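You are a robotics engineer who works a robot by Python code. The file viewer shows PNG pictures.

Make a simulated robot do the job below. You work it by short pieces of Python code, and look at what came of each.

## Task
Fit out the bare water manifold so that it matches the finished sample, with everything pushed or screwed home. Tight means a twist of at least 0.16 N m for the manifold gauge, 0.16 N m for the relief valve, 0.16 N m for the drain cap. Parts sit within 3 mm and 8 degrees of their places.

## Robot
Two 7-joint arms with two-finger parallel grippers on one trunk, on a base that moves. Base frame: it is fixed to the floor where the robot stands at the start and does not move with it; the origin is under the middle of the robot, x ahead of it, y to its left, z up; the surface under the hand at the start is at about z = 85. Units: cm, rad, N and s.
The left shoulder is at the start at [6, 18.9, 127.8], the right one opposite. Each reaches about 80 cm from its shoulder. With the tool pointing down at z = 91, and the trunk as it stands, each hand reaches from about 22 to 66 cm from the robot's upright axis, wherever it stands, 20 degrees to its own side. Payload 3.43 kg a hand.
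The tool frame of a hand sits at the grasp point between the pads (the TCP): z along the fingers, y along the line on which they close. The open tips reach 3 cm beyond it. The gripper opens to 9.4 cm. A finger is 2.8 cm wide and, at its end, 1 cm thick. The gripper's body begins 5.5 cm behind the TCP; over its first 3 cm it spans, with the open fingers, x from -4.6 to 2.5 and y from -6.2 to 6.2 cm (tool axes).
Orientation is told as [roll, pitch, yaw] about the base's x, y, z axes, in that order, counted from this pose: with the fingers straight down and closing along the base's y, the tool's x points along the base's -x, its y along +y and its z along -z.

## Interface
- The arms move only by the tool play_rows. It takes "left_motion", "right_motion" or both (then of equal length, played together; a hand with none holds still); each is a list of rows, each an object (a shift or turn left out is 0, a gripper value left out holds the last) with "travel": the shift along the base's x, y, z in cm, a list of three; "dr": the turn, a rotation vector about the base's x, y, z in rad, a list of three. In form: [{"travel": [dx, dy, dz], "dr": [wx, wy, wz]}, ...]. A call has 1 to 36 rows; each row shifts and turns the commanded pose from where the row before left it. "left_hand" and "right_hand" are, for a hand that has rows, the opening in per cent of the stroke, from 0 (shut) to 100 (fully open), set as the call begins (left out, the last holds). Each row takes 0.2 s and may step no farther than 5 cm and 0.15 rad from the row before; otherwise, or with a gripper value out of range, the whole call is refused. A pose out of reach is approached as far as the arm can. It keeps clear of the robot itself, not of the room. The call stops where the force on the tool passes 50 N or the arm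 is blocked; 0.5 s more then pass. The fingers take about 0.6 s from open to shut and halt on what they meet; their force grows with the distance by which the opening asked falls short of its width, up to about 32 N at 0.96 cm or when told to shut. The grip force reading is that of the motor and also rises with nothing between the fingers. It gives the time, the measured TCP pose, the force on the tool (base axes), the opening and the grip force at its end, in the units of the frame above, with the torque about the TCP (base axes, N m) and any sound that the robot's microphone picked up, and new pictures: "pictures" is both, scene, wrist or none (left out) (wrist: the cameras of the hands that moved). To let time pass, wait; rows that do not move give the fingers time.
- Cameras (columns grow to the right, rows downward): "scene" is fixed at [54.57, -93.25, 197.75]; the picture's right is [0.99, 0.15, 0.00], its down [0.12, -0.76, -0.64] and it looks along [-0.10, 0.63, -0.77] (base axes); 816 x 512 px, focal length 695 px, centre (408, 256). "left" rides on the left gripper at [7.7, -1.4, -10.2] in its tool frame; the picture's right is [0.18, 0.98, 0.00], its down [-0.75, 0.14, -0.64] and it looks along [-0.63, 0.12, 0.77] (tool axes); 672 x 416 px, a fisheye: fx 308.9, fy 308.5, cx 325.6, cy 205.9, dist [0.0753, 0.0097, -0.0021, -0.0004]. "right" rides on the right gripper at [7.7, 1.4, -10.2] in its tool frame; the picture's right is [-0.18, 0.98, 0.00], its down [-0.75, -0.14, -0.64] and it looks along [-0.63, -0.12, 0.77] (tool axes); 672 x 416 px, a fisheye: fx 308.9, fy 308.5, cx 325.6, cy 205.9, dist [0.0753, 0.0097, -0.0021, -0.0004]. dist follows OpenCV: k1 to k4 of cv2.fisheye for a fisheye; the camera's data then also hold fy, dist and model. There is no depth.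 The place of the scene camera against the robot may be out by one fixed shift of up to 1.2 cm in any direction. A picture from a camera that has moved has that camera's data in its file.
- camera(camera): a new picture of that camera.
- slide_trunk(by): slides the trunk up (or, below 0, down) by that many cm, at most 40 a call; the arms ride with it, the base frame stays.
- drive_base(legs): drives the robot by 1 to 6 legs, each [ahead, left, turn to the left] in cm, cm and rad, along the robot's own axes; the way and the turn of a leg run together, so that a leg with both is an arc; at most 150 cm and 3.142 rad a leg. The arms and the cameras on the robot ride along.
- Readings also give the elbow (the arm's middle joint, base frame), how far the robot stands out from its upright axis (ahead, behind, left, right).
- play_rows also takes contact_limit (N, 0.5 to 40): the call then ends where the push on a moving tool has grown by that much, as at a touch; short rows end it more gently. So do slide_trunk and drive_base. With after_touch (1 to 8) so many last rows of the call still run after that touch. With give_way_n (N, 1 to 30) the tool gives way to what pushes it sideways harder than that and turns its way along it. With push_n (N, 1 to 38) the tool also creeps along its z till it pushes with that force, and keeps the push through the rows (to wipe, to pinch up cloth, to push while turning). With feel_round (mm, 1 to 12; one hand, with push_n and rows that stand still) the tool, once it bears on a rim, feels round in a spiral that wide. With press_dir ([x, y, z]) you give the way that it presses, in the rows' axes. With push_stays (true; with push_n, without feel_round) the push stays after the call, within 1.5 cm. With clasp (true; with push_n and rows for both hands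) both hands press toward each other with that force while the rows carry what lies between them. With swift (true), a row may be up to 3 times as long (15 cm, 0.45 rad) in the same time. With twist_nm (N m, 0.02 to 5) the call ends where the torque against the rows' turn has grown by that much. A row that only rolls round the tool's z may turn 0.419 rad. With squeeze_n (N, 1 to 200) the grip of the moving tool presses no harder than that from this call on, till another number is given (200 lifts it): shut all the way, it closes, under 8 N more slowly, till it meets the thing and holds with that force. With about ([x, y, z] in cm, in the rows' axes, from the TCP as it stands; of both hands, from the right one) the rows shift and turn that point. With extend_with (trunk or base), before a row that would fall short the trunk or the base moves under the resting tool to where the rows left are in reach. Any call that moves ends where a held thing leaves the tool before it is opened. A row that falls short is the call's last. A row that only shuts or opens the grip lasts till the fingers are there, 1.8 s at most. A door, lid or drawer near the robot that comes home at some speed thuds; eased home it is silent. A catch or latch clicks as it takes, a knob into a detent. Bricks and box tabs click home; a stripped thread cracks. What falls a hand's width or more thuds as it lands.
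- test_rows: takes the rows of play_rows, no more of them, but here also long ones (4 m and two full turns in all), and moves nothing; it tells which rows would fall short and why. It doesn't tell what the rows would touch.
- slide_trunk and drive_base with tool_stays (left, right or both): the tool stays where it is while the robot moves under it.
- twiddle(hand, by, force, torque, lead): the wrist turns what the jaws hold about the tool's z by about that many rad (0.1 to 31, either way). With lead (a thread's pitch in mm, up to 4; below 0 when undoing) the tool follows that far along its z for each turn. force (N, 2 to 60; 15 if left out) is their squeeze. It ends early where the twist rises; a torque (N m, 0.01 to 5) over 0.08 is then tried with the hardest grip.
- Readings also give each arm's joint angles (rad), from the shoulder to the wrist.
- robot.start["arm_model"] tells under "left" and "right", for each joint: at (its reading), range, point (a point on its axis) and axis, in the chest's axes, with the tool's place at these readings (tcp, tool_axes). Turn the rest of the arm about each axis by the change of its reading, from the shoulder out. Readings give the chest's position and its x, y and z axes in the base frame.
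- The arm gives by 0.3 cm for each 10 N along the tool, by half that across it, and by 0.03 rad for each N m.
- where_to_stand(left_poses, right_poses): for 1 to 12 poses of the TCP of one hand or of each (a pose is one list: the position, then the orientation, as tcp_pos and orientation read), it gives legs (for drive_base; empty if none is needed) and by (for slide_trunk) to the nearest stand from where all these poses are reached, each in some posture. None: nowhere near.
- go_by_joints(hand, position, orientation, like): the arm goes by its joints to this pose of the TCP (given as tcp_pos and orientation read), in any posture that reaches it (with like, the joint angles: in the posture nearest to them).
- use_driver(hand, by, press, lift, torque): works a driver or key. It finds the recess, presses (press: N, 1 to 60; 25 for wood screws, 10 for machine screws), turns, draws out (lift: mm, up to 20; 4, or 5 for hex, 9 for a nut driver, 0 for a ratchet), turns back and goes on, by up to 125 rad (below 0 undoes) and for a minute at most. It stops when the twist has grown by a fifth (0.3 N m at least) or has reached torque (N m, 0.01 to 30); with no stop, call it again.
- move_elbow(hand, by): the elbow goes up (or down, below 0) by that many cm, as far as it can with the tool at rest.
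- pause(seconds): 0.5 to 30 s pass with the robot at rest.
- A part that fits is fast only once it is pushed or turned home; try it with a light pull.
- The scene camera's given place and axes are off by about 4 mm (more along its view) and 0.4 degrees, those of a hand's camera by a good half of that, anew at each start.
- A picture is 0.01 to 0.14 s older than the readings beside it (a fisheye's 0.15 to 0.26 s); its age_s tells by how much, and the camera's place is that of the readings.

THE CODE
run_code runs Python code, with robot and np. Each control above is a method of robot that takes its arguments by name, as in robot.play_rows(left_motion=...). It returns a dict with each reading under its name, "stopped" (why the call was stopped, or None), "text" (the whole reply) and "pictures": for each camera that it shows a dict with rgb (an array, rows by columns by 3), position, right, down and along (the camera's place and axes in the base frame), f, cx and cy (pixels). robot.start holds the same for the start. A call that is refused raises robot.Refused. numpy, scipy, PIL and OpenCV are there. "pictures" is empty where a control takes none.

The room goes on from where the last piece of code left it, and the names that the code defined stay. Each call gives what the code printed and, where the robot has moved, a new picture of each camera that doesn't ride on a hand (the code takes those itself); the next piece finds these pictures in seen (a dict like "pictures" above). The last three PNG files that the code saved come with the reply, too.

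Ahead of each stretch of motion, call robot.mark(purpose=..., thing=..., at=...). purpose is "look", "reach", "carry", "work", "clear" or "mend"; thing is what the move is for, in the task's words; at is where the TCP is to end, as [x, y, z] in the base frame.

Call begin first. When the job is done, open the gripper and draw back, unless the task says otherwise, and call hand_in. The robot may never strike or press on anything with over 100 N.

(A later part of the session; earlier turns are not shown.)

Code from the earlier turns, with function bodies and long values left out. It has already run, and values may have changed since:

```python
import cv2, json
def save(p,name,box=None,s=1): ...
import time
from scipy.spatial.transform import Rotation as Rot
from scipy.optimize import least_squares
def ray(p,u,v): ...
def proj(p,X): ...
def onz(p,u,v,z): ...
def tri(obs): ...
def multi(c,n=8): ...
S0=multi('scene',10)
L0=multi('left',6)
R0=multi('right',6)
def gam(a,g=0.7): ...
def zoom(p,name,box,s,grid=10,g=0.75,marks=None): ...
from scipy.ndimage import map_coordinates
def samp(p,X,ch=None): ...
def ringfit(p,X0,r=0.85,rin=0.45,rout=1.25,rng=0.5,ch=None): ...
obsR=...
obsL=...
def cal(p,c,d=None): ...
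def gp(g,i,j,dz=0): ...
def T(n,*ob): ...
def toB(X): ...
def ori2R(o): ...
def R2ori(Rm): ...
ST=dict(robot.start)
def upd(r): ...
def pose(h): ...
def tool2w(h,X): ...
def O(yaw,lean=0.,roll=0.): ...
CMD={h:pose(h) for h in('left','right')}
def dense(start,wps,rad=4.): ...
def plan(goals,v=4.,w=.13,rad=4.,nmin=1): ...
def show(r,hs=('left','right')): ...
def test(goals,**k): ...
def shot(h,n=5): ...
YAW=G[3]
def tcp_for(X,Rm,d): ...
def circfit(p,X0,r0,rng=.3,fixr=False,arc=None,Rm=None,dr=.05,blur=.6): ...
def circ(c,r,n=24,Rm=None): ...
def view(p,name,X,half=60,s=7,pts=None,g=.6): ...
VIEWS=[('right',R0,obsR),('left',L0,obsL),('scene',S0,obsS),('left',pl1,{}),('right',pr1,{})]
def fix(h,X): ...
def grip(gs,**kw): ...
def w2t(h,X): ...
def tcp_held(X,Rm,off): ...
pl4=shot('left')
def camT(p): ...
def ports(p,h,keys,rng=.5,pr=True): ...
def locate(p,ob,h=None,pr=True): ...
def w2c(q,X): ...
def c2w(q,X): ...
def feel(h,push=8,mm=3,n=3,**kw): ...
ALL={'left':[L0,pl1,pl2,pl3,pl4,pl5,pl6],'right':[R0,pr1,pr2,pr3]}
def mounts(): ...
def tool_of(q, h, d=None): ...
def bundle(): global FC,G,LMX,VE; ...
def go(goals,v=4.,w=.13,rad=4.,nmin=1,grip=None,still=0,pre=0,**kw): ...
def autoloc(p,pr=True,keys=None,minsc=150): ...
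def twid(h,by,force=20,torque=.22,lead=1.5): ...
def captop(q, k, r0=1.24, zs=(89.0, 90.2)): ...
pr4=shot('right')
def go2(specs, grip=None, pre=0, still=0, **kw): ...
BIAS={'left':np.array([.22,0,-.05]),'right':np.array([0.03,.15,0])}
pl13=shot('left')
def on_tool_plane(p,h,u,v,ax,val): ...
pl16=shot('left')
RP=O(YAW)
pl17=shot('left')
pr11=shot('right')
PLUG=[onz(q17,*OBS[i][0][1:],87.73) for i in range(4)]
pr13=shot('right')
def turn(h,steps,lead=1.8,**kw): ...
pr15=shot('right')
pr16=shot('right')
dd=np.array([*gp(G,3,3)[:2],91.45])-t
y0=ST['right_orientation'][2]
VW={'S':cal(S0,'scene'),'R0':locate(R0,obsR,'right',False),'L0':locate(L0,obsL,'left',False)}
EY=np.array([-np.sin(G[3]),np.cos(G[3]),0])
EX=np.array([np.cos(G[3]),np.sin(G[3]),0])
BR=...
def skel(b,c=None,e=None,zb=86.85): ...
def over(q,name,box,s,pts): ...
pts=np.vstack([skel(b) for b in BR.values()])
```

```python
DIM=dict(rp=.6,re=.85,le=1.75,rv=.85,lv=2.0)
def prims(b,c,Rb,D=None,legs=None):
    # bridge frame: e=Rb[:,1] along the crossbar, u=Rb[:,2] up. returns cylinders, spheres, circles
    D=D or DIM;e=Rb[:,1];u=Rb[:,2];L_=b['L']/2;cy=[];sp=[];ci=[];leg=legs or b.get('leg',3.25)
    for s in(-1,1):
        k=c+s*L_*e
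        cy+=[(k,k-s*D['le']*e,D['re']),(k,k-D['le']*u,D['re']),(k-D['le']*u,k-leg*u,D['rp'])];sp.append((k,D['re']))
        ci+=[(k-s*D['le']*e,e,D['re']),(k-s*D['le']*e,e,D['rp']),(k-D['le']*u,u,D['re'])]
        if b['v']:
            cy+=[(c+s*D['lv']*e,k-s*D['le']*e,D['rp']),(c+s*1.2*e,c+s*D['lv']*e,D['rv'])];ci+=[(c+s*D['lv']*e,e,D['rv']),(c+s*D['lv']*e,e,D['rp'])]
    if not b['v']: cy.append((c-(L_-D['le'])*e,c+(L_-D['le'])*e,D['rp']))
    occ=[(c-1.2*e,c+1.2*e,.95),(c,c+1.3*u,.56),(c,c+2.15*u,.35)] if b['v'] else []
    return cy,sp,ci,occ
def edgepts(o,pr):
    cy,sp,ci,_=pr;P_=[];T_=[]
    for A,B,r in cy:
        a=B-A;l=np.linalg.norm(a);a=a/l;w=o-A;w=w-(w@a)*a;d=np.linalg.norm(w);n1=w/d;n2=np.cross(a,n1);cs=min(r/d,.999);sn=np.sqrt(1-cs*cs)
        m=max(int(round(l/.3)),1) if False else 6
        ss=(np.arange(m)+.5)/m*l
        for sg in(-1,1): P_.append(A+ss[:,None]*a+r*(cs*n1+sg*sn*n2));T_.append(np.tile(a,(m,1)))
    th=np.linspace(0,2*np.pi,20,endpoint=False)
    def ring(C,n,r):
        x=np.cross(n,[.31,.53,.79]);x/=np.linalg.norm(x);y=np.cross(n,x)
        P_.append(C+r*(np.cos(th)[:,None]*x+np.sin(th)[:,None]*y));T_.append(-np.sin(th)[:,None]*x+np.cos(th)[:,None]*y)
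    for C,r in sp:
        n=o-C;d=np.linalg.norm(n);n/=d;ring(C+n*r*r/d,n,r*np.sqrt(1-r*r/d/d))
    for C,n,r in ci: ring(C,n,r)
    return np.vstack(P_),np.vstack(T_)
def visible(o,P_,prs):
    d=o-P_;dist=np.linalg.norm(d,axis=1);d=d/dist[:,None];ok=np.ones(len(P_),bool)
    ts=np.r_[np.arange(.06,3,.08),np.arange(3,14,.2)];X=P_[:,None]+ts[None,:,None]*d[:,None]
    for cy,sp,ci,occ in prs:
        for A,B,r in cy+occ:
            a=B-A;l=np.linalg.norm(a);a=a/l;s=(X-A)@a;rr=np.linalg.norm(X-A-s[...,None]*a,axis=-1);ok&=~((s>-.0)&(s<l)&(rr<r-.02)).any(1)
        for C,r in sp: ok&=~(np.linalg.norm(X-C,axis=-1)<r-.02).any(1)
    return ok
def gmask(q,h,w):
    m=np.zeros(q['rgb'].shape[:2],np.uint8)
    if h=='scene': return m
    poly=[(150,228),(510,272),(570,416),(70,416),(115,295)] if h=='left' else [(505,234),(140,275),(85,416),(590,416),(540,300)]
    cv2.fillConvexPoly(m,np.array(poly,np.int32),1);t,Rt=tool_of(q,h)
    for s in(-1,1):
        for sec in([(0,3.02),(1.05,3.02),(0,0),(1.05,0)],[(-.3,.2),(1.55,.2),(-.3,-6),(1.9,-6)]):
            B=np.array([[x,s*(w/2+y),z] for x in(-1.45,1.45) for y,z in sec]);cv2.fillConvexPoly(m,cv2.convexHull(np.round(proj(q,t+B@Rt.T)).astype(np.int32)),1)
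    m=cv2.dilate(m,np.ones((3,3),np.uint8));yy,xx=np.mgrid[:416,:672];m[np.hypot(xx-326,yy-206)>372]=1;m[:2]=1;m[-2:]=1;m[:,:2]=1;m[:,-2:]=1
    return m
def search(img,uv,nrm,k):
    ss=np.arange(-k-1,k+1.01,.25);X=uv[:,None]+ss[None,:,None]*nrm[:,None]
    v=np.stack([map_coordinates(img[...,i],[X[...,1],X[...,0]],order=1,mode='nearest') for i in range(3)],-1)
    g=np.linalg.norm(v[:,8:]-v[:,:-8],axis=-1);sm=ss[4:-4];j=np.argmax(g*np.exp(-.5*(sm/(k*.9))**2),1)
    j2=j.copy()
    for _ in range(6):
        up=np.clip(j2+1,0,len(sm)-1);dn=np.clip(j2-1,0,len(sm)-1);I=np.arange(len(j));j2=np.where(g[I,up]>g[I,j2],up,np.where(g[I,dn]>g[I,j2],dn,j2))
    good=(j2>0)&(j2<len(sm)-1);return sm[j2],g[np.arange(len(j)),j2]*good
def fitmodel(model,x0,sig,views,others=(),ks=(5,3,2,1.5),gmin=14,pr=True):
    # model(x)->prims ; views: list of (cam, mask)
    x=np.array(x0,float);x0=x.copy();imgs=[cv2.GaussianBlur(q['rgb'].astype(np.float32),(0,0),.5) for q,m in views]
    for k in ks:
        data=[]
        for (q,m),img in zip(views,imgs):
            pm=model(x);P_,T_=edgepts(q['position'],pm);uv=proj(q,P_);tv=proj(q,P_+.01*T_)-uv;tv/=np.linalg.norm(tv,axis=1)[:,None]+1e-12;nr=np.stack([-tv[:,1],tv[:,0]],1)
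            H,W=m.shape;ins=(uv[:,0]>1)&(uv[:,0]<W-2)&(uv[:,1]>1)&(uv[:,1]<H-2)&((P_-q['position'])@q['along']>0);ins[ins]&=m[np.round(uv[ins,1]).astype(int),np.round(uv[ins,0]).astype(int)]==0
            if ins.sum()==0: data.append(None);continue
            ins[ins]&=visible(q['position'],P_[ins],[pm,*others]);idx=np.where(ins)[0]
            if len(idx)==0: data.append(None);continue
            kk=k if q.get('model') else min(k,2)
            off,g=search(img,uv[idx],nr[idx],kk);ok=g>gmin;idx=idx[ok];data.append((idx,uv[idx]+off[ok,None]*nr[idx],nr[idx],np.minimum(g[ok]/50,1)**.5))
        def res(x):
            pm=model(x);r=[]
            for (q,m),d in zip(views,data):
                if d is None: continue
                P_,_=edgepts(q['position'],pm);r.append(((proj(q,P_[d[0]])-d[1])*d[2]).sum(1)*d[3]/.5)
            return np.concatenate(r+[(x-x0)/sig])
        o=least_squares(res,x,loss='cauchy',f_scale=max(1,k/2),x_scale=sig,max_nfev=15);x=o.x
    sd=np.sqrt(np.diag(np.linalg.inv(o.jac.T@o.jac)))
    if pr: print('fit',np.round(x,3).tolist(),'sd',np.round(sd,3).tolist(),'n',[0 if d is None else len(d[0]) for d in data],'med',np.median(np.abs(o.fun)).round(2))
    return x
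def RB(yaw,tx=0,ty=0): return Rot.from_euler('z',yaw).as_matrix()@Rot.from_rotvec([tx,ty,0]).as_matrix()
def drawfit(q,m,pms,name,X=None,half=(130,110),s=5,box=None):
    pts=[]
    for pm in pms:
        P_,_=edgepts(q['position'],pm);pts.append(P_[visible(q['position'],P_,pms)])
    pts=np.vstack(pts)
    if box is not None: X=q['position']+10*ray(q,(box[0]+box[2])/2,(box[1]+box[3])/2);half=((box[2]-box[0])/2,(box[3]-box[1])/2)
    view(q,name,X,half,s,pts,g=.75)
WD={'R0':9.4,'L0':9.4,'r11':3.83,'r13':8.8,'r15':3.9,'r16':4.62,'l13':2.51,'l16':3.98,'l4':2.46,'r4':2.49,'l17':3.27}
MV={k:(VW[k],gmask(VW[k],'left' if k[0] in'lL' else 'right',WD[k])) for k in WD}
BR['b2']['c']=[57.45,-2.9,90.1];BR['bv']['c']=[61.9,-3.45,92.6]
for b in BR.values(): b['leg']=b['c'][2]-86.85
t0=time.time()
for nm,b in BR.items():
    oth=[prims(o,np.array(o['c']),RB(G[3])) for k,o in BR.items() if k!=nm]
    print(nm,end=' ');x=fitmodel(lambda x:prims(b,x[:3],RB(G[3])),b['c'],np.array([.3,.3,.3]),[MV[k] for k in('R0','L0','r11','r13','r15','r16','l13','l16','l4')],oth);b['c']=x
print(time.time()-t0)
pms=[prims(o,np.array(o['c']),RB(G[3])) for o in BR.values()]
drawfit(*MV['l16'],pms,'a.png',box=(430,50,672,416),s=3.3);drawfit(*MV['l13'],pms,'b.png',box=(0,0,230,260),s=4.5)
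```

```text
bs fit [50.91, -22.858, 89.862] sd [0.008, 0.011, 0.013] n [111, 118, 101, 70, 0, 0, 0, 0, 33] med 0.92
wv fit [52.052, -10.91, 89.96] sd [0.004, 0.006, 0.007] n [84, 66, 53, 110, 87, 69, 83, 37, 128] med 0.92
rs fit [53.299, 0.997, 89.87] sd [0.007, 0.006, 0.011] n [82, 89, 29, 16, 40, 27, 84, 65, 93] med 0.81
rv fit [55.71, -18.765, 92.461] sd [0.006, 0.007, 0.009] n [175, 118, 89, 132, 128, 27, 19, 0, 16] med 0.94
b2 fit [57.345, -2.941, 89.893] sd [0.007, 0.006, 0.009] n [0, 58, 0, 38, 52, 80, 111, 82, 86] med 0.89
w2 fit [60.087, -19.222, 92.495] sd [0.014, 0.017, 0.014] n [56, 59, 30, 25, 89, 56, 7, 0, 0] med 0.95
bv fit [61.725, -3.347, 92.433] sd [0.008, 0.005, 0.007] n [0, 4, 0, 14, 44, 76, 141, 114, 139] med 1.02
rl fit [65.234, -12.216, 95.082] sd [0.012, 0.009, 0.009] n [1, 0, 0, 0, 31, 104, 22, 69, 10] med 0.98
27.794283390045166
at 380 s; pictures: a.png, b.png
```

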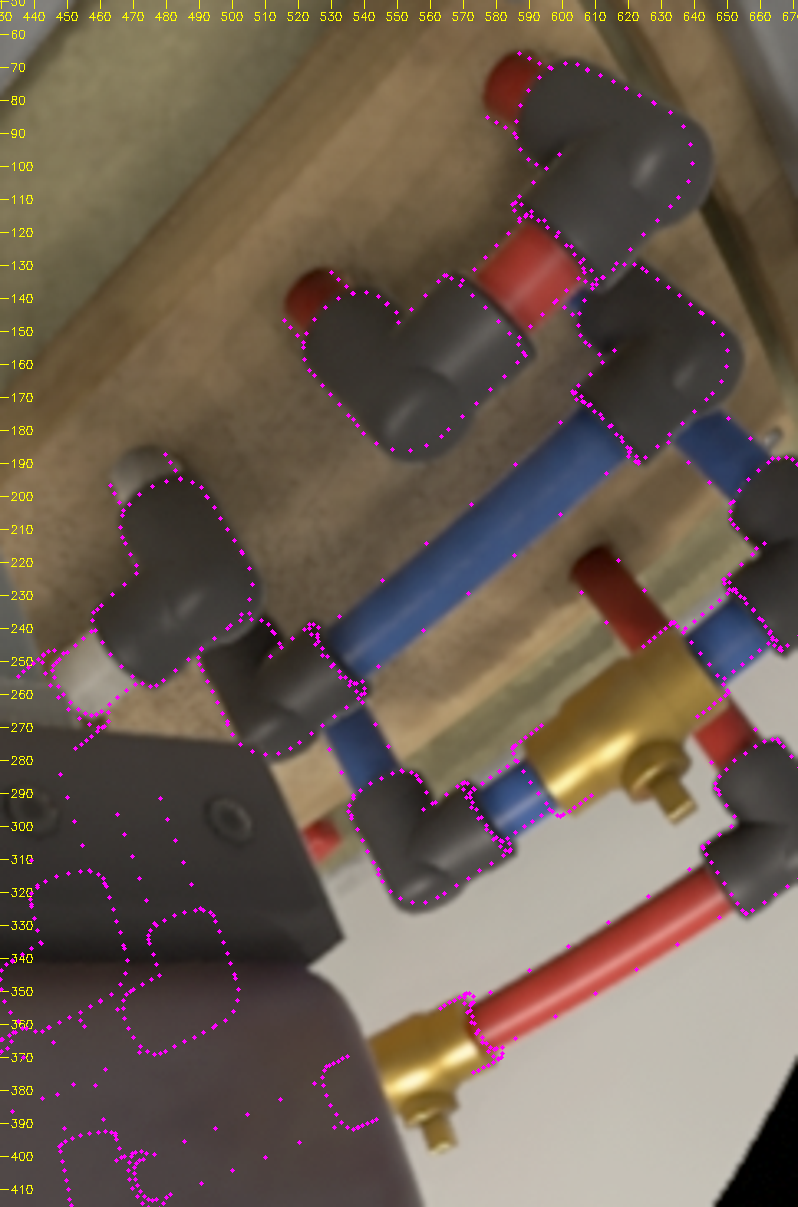

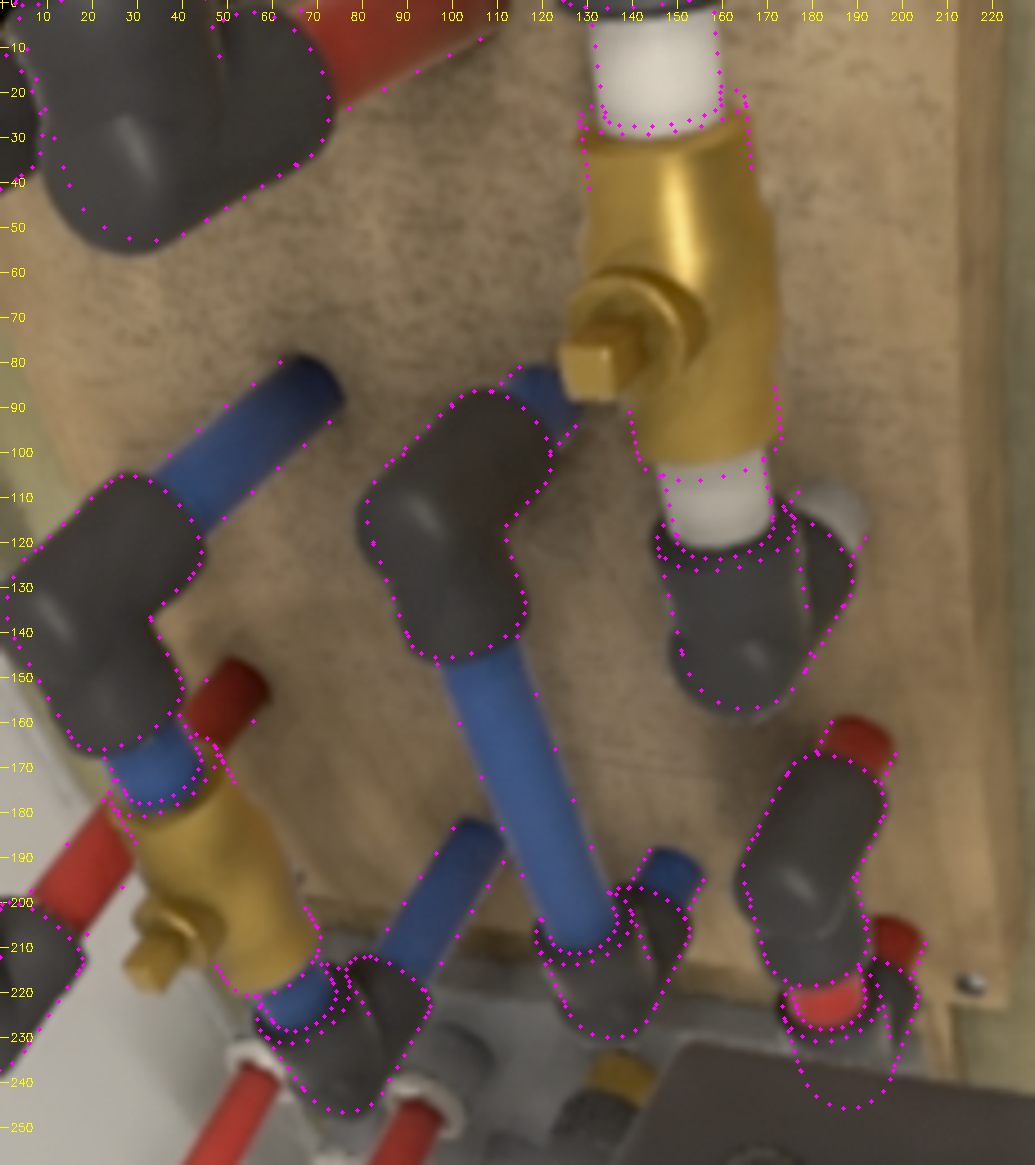

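```python
DIM['rs']=.9;DIM['lu']=1.75
def prims(b,c,Rb,D=None,legs=None):
    D=D or DIM;e=Rb[:,1];u=Rb[:,2];L_=b['L']/2;cy=[];sp=[];ci=[];leg=legs or b.get('leg',3.25)
    for s in(-1,1):
        k=c+s*L_*e
        cy+=[(k,k-s*D['le']*e,D['re']),(k,k-D['lu']*u,D['re']),(k-D['lu']*u,k-leg*u,D['rp'])];sp.append((k,D['rs']))
        ci+=[(k-s*D['le']*e,e,D['re']),(k-s*D['le']*e,e,D['rp']),(k-D['lu']*u,u,D['re'])]
        if b['v']:
            cy+=[(c+s*D['lv']*e,k-s*D['le']*e,D['rp']),(c+s*1.2*e,c+s*D['lv']*e,D['rv'])];ci+=[(c+s*D['lv']*e,e,D['rv']),(c+s*D['lv']*e,e,D['rp'])]
    if not b['v']: cy.append((c-(L_-D['le'])*e,c+(L_-D['le'])*e,D['rp']))
    occ=[(c-1.2*e,c+1.2*e,.9),(c,c+1.3*u,.56),(c,c+2.15*u,.35)] if b['v'] else []
    return cy,sp,ci,occ
keys=list(DIM);vs=[MV[k] for k in('r11','r13','r15','r16','l13','l16','l4')];outs=[]
for nm in('wv','bv','rv'):
    b=BR[nm];oth=[prims(o,np.array(o['c']),RB(G[3])) for k,o in BR.items() if k!=nm]
    x=fitmodel(lambda x:prims(b,x[:3],RB(G[3]),dict(zip(keys,x[3:]))),np.r_[b['c'],[DIM[k] for k in keys]],np.r_[.3,.3,.3,[.1]*len(keys)],vs,oth,ks=(4,3,2,2,1.5));outs.append(x[3:])
print(keys);DIM=dict(zip(keys,np.mean(outs,0)));print(DIM)
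for nm,b in BR.items():
    oth=[prims(o,np.array(o['c']),RB(G[3])) for k,o in BR.items() if k!=nm]
    print(nm,end=' ');x=fitmodel(lambda x:prims(b,x[:3],RB(G[3]+x[3])),np.r_[b['c'],0],np.array([.3,.3,.3,.02]),[MV[k] for k in('R0','L0','r11','r13','r15','r16','l13','l16','l4')],oth,ks=(3,2,1.5));b['c']=x[:3];print(toB(x))
pms=[prims(o,np.array(o['c']),RB(G[3])) for o in BR.values()]
drawfit(*MV['l16'],pms,'a.png',box=(430,50,672,416),s=3.3)
```

```text
fit [52.134, -10.902, 89.843, 0.619, 0.901, 1.841, 0.934, 1.844, 1.01, 1.809] sd [0.004, 0.004, 0.007, 0.004, 0.005, 0.007, 0.005, 0.008, 0.008, 0.013] n [82, 132, 109, 98, 116, 47, 163] med 0.56
fit [61.738, -3.334, 92.484, 0.593, 0.891, 1.865, 0.932, 1.826, 0.888, 1.846] sd [0.007, 0.004, 0.006, 0.005, 0.006, 0.01, 0.007, 0.008, 0.017, 0.014] n [0, 18, 54, 101, 171, 158, 152] med 0.86
fit [55.725, -18.79, 92.453, 0.591, 0.907, 1.808, 0.932, 1.852, 1.002, 1.811] sd [0.006, 0.008, 0.008, 0.006, 0.005, 0.016, 0.007, 0.016, 0.012, 0.014] n [109, 164, 150, 31, 25, 0, 19] med 0.56
['rp', 're', 'le', 'rv', 'lv', 'rs', 'lu']
{'rp': np.float64(0.6009865801869586), 're': np.float64(0.899741309272521), 'le': np.float64(1.838017484152874), 'rv': np.float64(0.9326687148680408), 'lv': np.float64(1.8404430084290189), 'rs': np.float64(0.966697860446942), 'lu': np.float64(1.821800047500249)}
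bs fit [50.922, -22.852, 89.846, 0.007] sd [0.007, 0.008, 0.01, 0.003] n [133, 115, 118, 71, 0, 0, 0, 0, 42] med 0.5
[ 53.03 -17.4   89.85]
wv fit [52.133, -10.901, 89.851, 0.0] sd [0.004, 0.004, 0.005, 0.001] n [70, 75, 83, 135, 110, 95, 114, 48, 167] med 0.56
[52.99 -5.39 89.85]
rs fit [53.348, 1.025, 89.891, -0.005] sd [0.008, 0.005, 0.01, 0.003] n [84, 112, 35, 21, 54, 31, 97, 85, 93] med 0.7
[52.95  6.6  89.89]
rv fit [55.733, -18.798, 92.455, 0.001] sd [0.005, 0.006, 0.006, 0.001] n [187, 131, 105, 165, 154, 35, 23, 0, 19] med 0.59
[ 57.39 -12.86  92.45]
b2 fit [57.382, -2.896, 89.863, -0.005] sd [0.007, 0.005, 0.008, 0.001] n [0, 57, 0, 54, 66, 92, 116, 90, 97] med 0.87
[57.37  3.13 89.86]
w2 fit [60.113, -19.244, 92.48, 0.003] sd [0.013, 0.017, 0.012, 0.002] n [59, 59, 37, 39, 107, 59, 3, 0, 0] med 0.82
[ 61.8  -12.85  92.48]
bv fit [61.762, -3.331, 92.477, -0.007] sd [0.008, 0.004, 0.006, 0.002] n [0, 4, 0, 18, 55, 101, 170, 161, 142] med 0.93
[61.77  3.15 92.48]
rl fit [65.251, -12.21, 95.1, -0.004] sd [0.011, 0.009, 0.007, 0.001] n [1, 0, 0, 0, 39, 119, 24, 85, 11] med 0.53
[66.17 -5.31 95.1 ]
at 380 s; pictures: a.png
```

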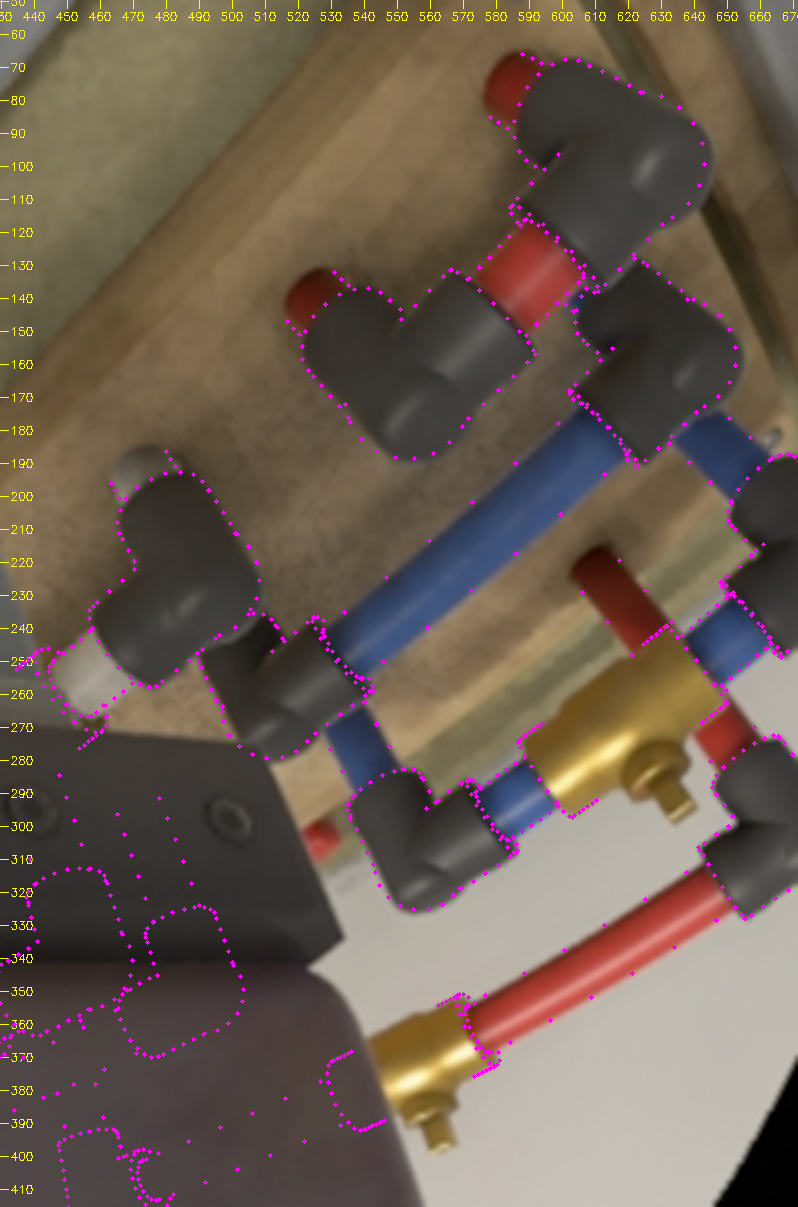

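```python
DEST={'bs':((0,4),(0,5)),'wv':((0,0),(0,2)),'rs':((2,1),(3,1)),'rv':((3,0),(3,2)),'b2':((1,2),(1,4)),'w2':((0,3),(2,3)),'bv':((1,5),(3,5)),'rl':((2,0),(2,4))}
GS=G.copy();GS[:2]=np.array([57.05,10.2])+7.5*EX[:2]+12.5*EY[:2]
def dest(nm,g,dz):
    a,b_=DEST[nm];c=(gp(g,*a)+gp(g,*b_))/2;c[2]=BR[nm]['c'][2]+dz
    return c,g[3]+(0 if a[0]==b_[0] else np.pi/2)
MV['S']=(cal(S0,'scene'),np.zeros((512,816),np.uint8))
def samplemodel(x):
    g=np.array([x[0],x[1],G[2],G[3]]);out=[[],[],[],[]]
    for nm,b in BR.items():
        c,yw=dest(nm,g,x[2]);pm=prims(b,c,RB(yw),legs=c[2]-G[2])
        for i in range(4): out[i]+=pm[i]
    return out
xs=fitmodel(samplemodel,[GS[0],GS[1],1.9],np.array([.3,.3,.4]),[MV[k] for k in('S','R0','L0','r11','l13','l4','r4')],ks=(4,3,2,2,1.5))
GS[:2]=xs[:2]
pm=samplemodel(xs)
drawfit(*MV['S'],[pm],'a.png',box=(470,100,605,245),s=7);drawfit(*MV['R0'],[pm],'b.png',box=(520,155,672,305),s=6.5);drawfit(*MV['l13'],[pm],'c.png',box=(10,215,150,380),s=6)
```

```text
fit [65.654, 21.911, 2.19] sd [0.006, 0.008, 0.005] n [1081, 795, 108, 420, 283, 338, 372] med 0.52
at 380 s; pictures: a.png, b.png, c.png
```

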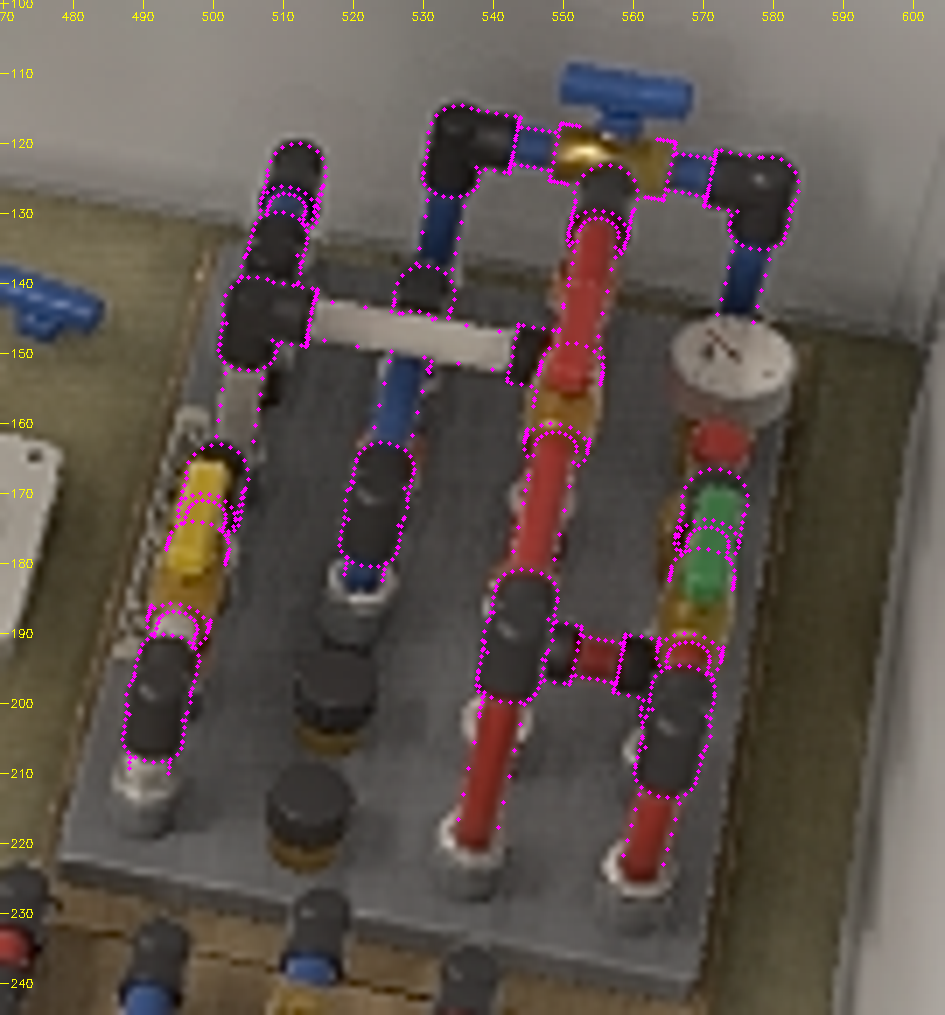

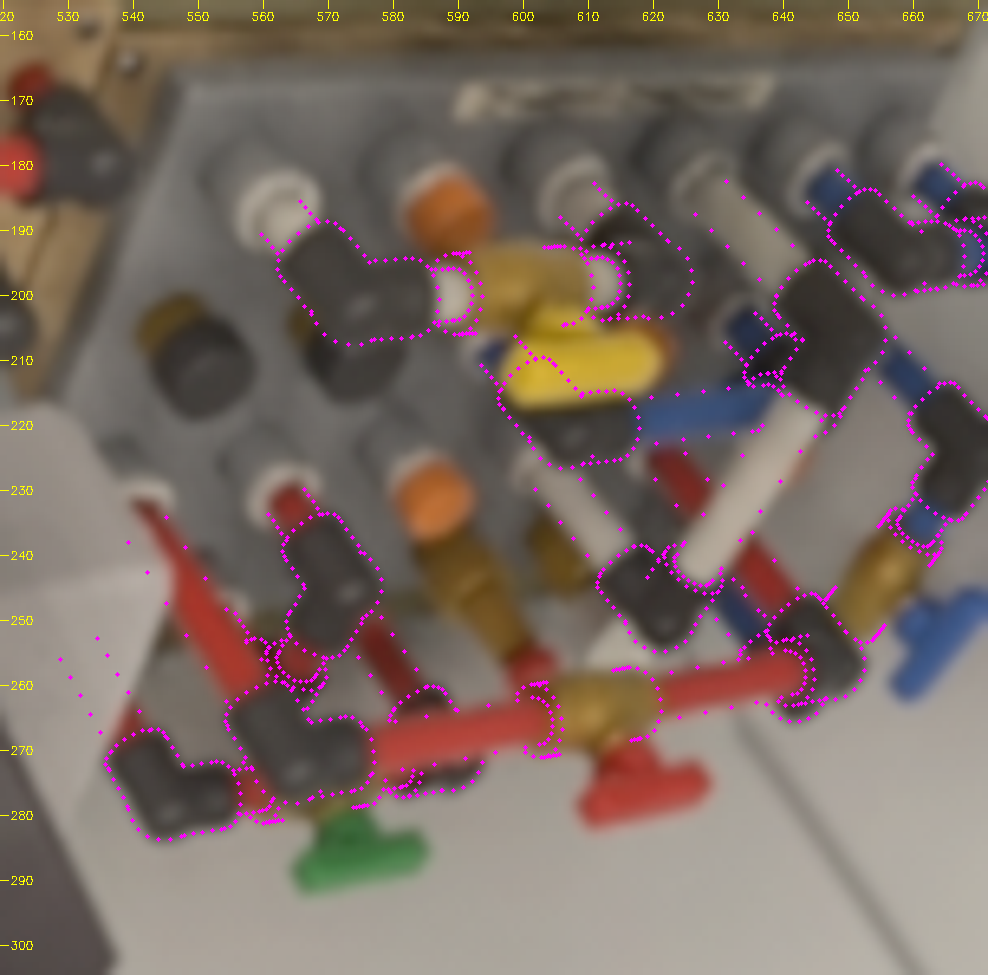

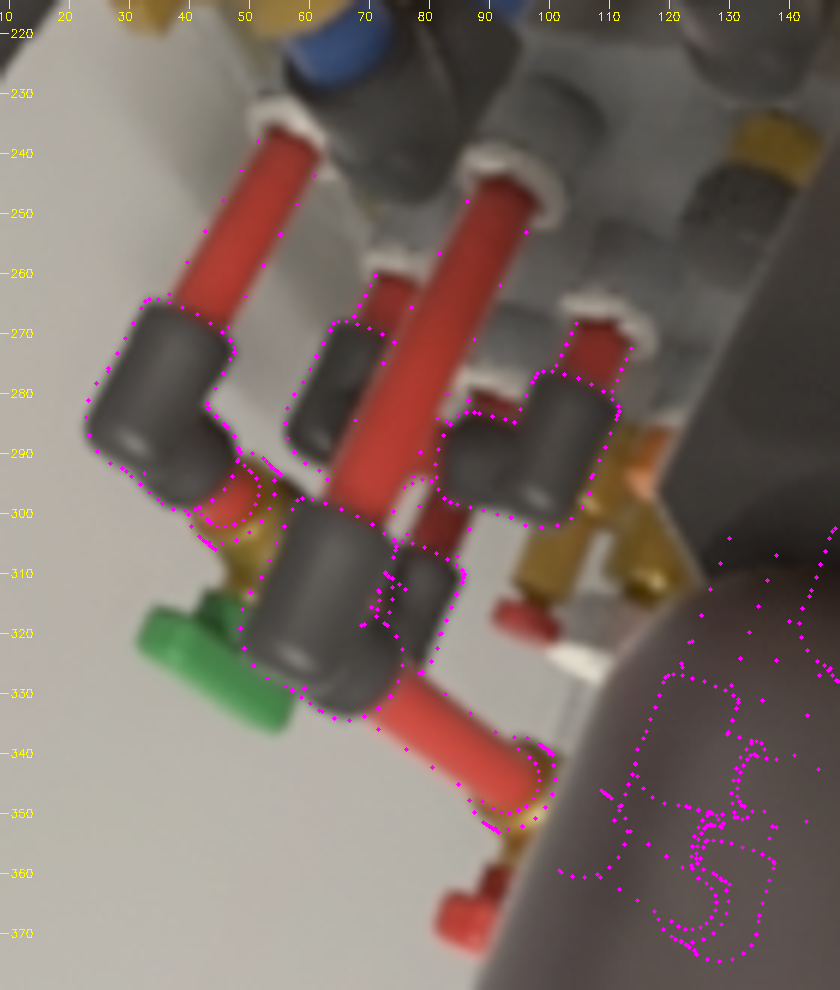

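```python
robot.mark(purpose='reach',thing='orange plug',at=pose('left')[0].tolist())
grip({'left':0,'right':3.4})
def plug_in_hand(p,X0):
    q_=cal(p,'left');t_,R_=tool_of(q_,'left');ang=R2ori(R_)[2]
    c1,_,_=circfit(q_,X0,.96,rng=.2,fixr=True,arc=(ang-1.0,ang+1.0))
    c2,_,_=circfit(q_,[c1[0],c1[1],X0[2]-1.08],.96,rng=.15,fixr=True,arc=(ang+np.pi-1.0,ang+np.pi+1.0))
    print('top',c1,(c1-t_)@R_,'head bottom',c2,(c2-t_)@R_);return q_,c1,c2,t_,R_
pl19=shot('left');q,c1,c2,t,Rt=plug_in_hand(pl19,PLUG[3])
view(q,'a.png',c1,(70,55),8,np.vstack([circ(c1,.96),circ(c2,.96)]))
hcP=w2c(q,c1);offP=(c1-t)@Rt
RBm=O(YAW-np.pi/2)
hr=BR['bs']['c']+[0,0,5.8]-BIAS['right'];tg=gp(G,0,1);hl=tcp_held([tg[0],tg[1],93.7],RP,offP)-BIAS['left']
pL=CMD['left'][0].copy();pR=CMD['right'][0].copy()
gl=[(pL+[0,0,8],None,4),(hl+[0,3,2.5],RP,3),(hl,RP)];gr=[(pR+[0,0,7.5],None,2.5),(hr+[0,0,3],RBm,2),(hr,RBm)]
test({'left':gl,'right':gr})
```

```text
t 381.1 stopped: None
  left [38.9  28.59 89.88] [-0.003, -0.001, -0.11] F [0.2, 0.6, 0.7] M [0.03, -0.01, -0.01] w 1.85 gf 31.7 err [ 0.09  0.12 -0.25] j [ 0.29  0.7   0.84  1.44  0.02  0.16 -0.41]
  right [42.76 -7.2  91.27] [-0.004, 0.007, -1.502] F [0.6, -0.4, -0.7] M [-0.03, 0.02, -0.01] w 3.39 gf 0.1 err [-0.27 -0.11  0.09] j [-0.3   0.8   0.67  1.39  0.02  0.28  1.79]
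  TEXT: left joints allow a turn about the tool's z of: [2.618, -3.316] | right joints allow a turn about the tool's z of: [1.222, -4.712]
top [39.31 28.59 87.73] [-0.1   0.14  2.24] head bottom [39.28 28.46 86.65] [-0.08  0.02  3.32]
{'left': 15, 'right': 15}
every row is in reach
at 381 s; pictures: scene, a.png
```

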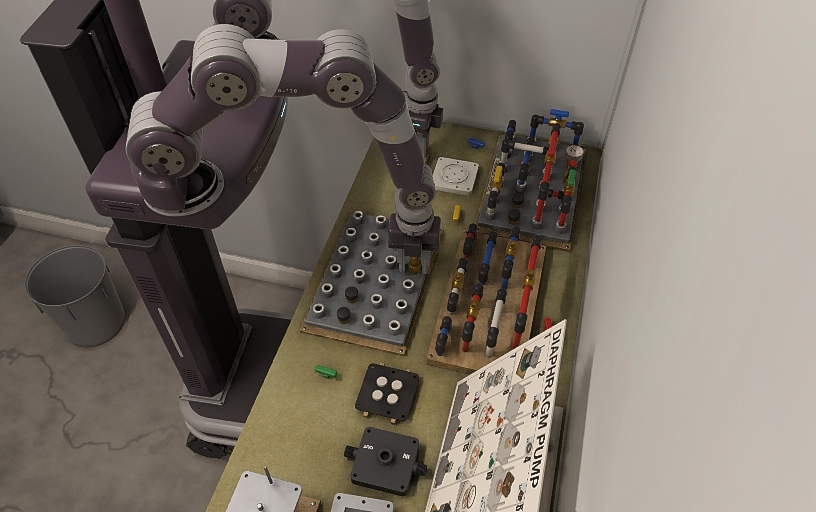

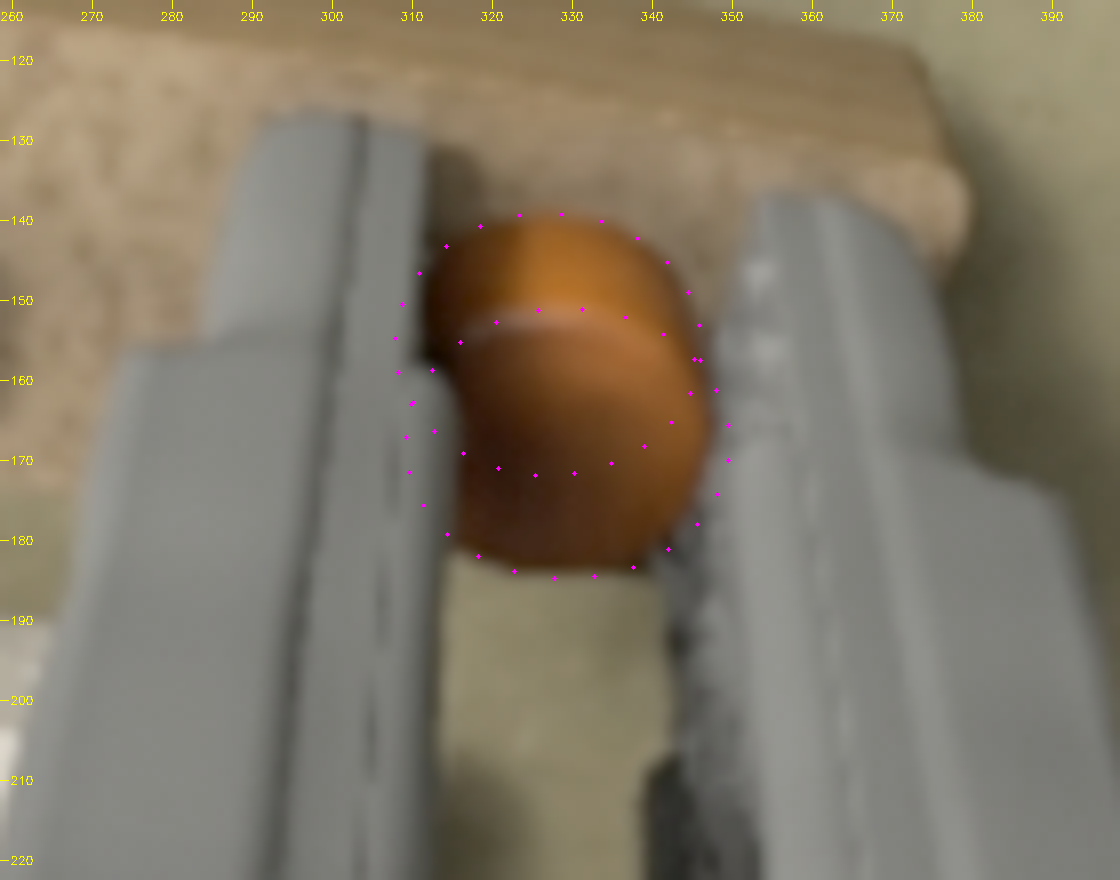

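```python
offP=np.array([-.08,.03,2.24]);hcP=w2c(q,t+Rt@offP)
robot.mark(purpose='carry',thing='orange plug',at=(hl-[0,0,3.8]).tolist())
go2({'left':(gl,dict(v=3.3)),'right':(gr,dict(v=1.8))},grip={'right':3.2})
pl20=shot('left');q=autoloc(pl20);Xp=c2w(q,hcP);print(Xp-gp(G,0,1))
view(q,'a.png',gp(G,0,1,2),(70,65),7,np.vstack([circ(Xp,.96),circ(Xp-[0,0,1.08],.96),circ(Xp-[0,0,2.9],.6),circ(gp(G,0,1),.62)]))
zoom(pl20,'b.png',(0,0,672,416),2,grid=40)
pr17=shot('right');zoom(pr17,'c.png',(0,0,672,416),2,grid=40)
```

```text
t 385.9 stopped: None
  left [ 26.87 -15.42  95.78] [-0.001, -0.001, -0.11] F [0.6, -0.7, 0.2] M [0.03, -0.01, 0.03] w 1.85 gf 32.3 err [ 0.08  0.12 -0.21] j [-1.03  0.67  0.68  1.39 -0.    0.4   0.92]
  right [ 50.72 -22.98  95.68] [-0.009, 0.005, -1.688] F [0.1, 0.4, -0.4] M [-0.02, -0.02, -0.02] w 3.22 gf 0.1 err [-0.17  0.02  0.03] j [0.09 0.85 0.52 1.24 0.01 0.55 1.58]
  TEXT: left joints allow a turn about the tool's z of: [3.84, -2.094] | right joints allow a turn about the tool's z of: [1.396, -4.538]
used [(0, 0), (0, 2), (0, 3), (0, 4), (0, 5), (1, 3), (1, 4), (1, 5), (2, 5)]
locate shift [-0.21  0.01 -0.01] rot [-0.0024, 0.0007, 0.0003] res max 0.31 n 9
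[-0.12 -0.01  4.8 ]
at 386 s; pictures: scene, a.png, b.png, c.png
```

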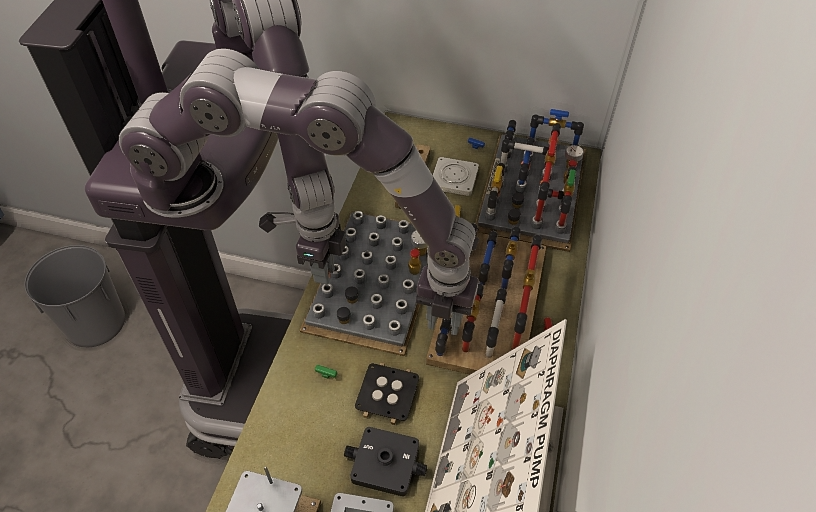

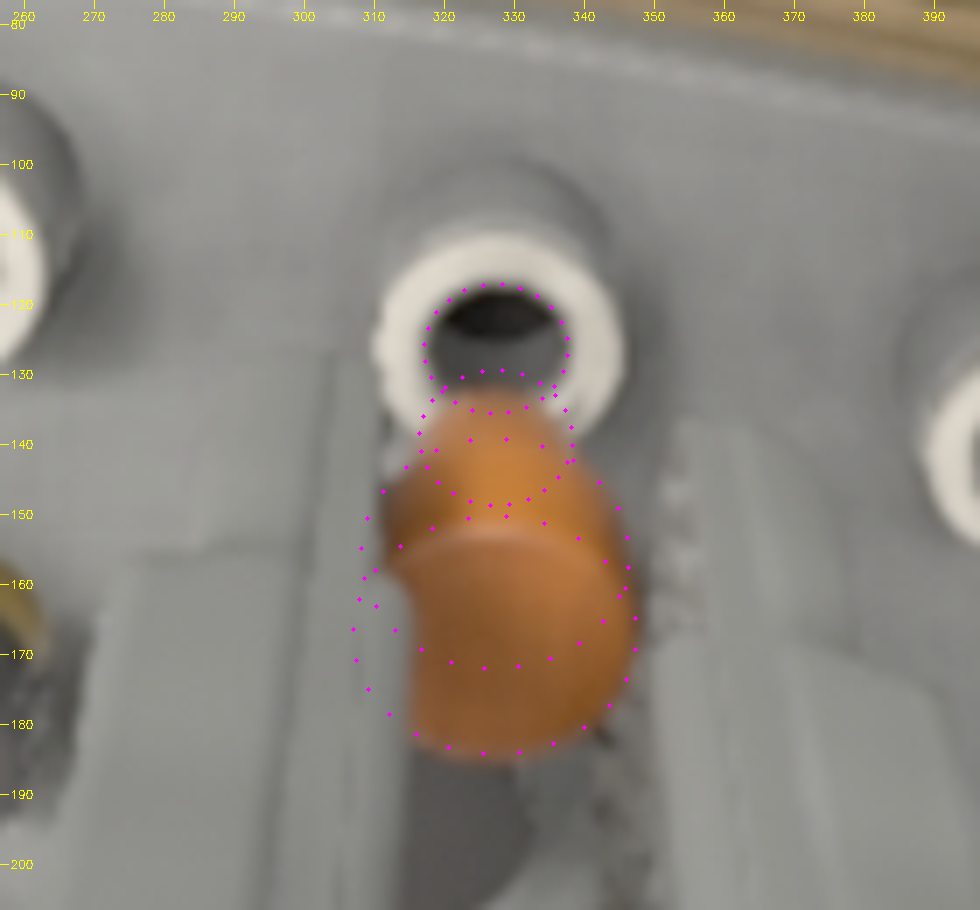

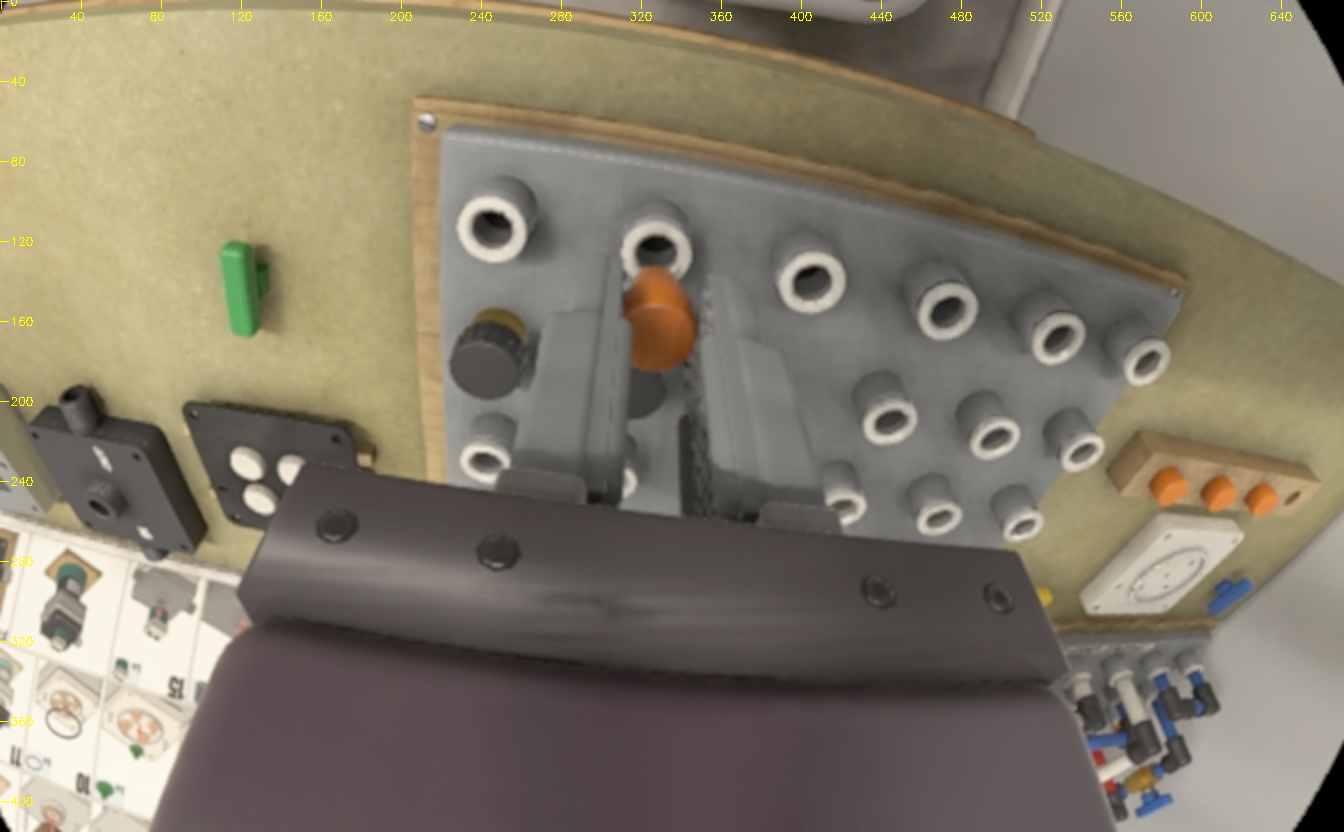

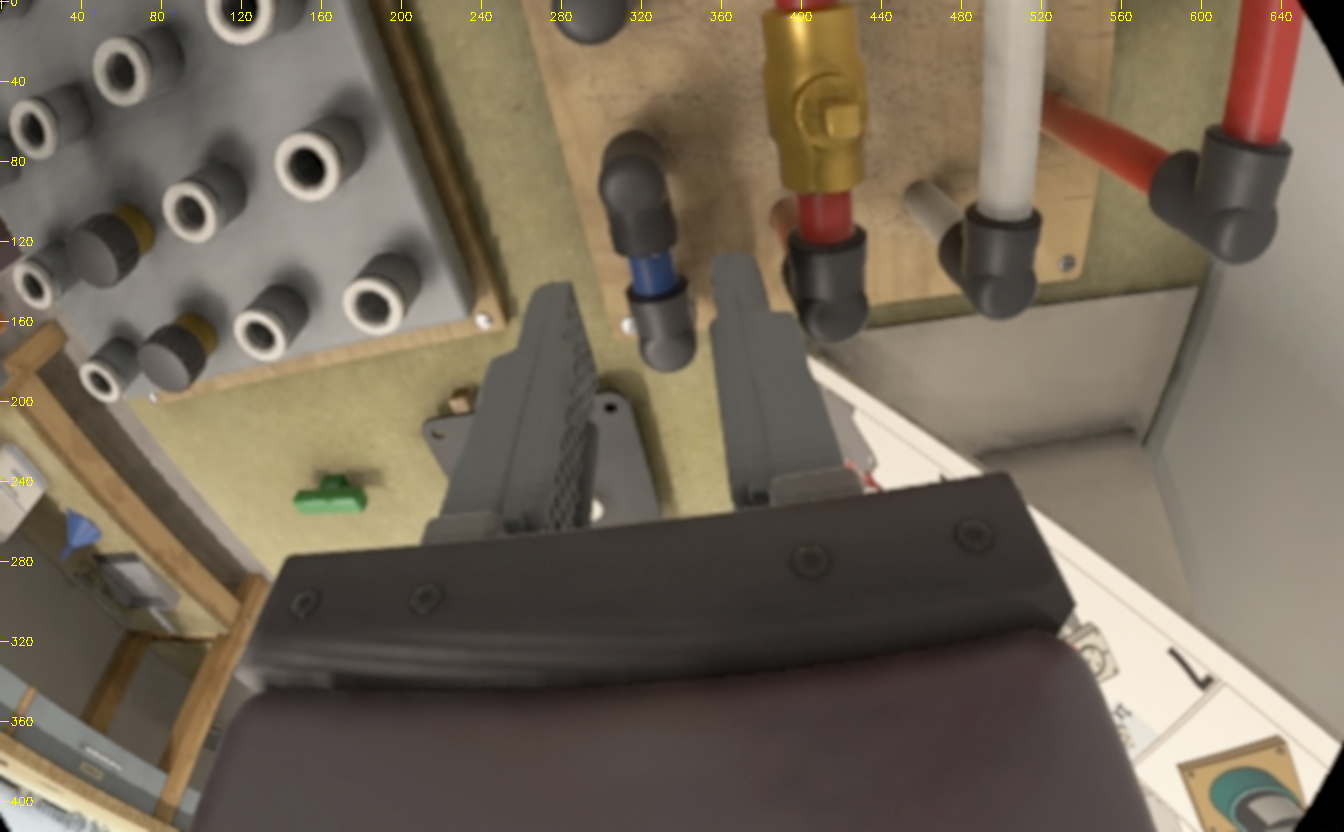

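```python
d=np.array([.08,.01,0]);p0=CMD['left'][0].copy()
r=go({'left':[(p0+d+[0,0,-1.5],None,.5),(p0+d+[0,0,-3.9],None)]},v=.35,contact_limit=4,still=2)
pl21=shot('left');q=autoloc(pl21);Xp=c2w(q,hcP);print(Xp-gp(G,0,1))
view(q,'a.png',gp(G,0,1,1),(70,65),7,np.vstack([circ(Xp,.96),circ(Xp-[0,0,1.08],.96)]))
```

```text
t 389.1 stopped: stopped in row 13 (left hand): the force on the tool changed by as much as was asked; the commanded pose now lies on the row's line, as far along as the tool got
  left [ 26.81 -15.44  92.31] [-0.001, -0.001, -0.11] F [1.2, 0.8, -0.2] M [0.04, -0.02, 0.04] w 1.85 gf 32.4 err [0. 0. 0.] j [-1.03  0.78  0.69  1.32 -0.01  0.35  0.93]
  TEXT: left joints allow a turn about the tool's z of: [3.84, -2.094] | heard: snap | stopped in row 13 (left hand): the force on the tool changed by as much as was asked; the commanded pose now lies on the row's line, as far along as the tool got
used [(0, 0), (0, 3), (0, 4), (0, 5), (1, 3), (1, 4), (1, 5)]
locate shift [-0.05  0.02 -0.05] rot [-0.0031, 0.0033, -0.0016] res max 0.19 n 7
[0.   0.05 1.2 ]
at 389 s; pictures: scene, a.png
```

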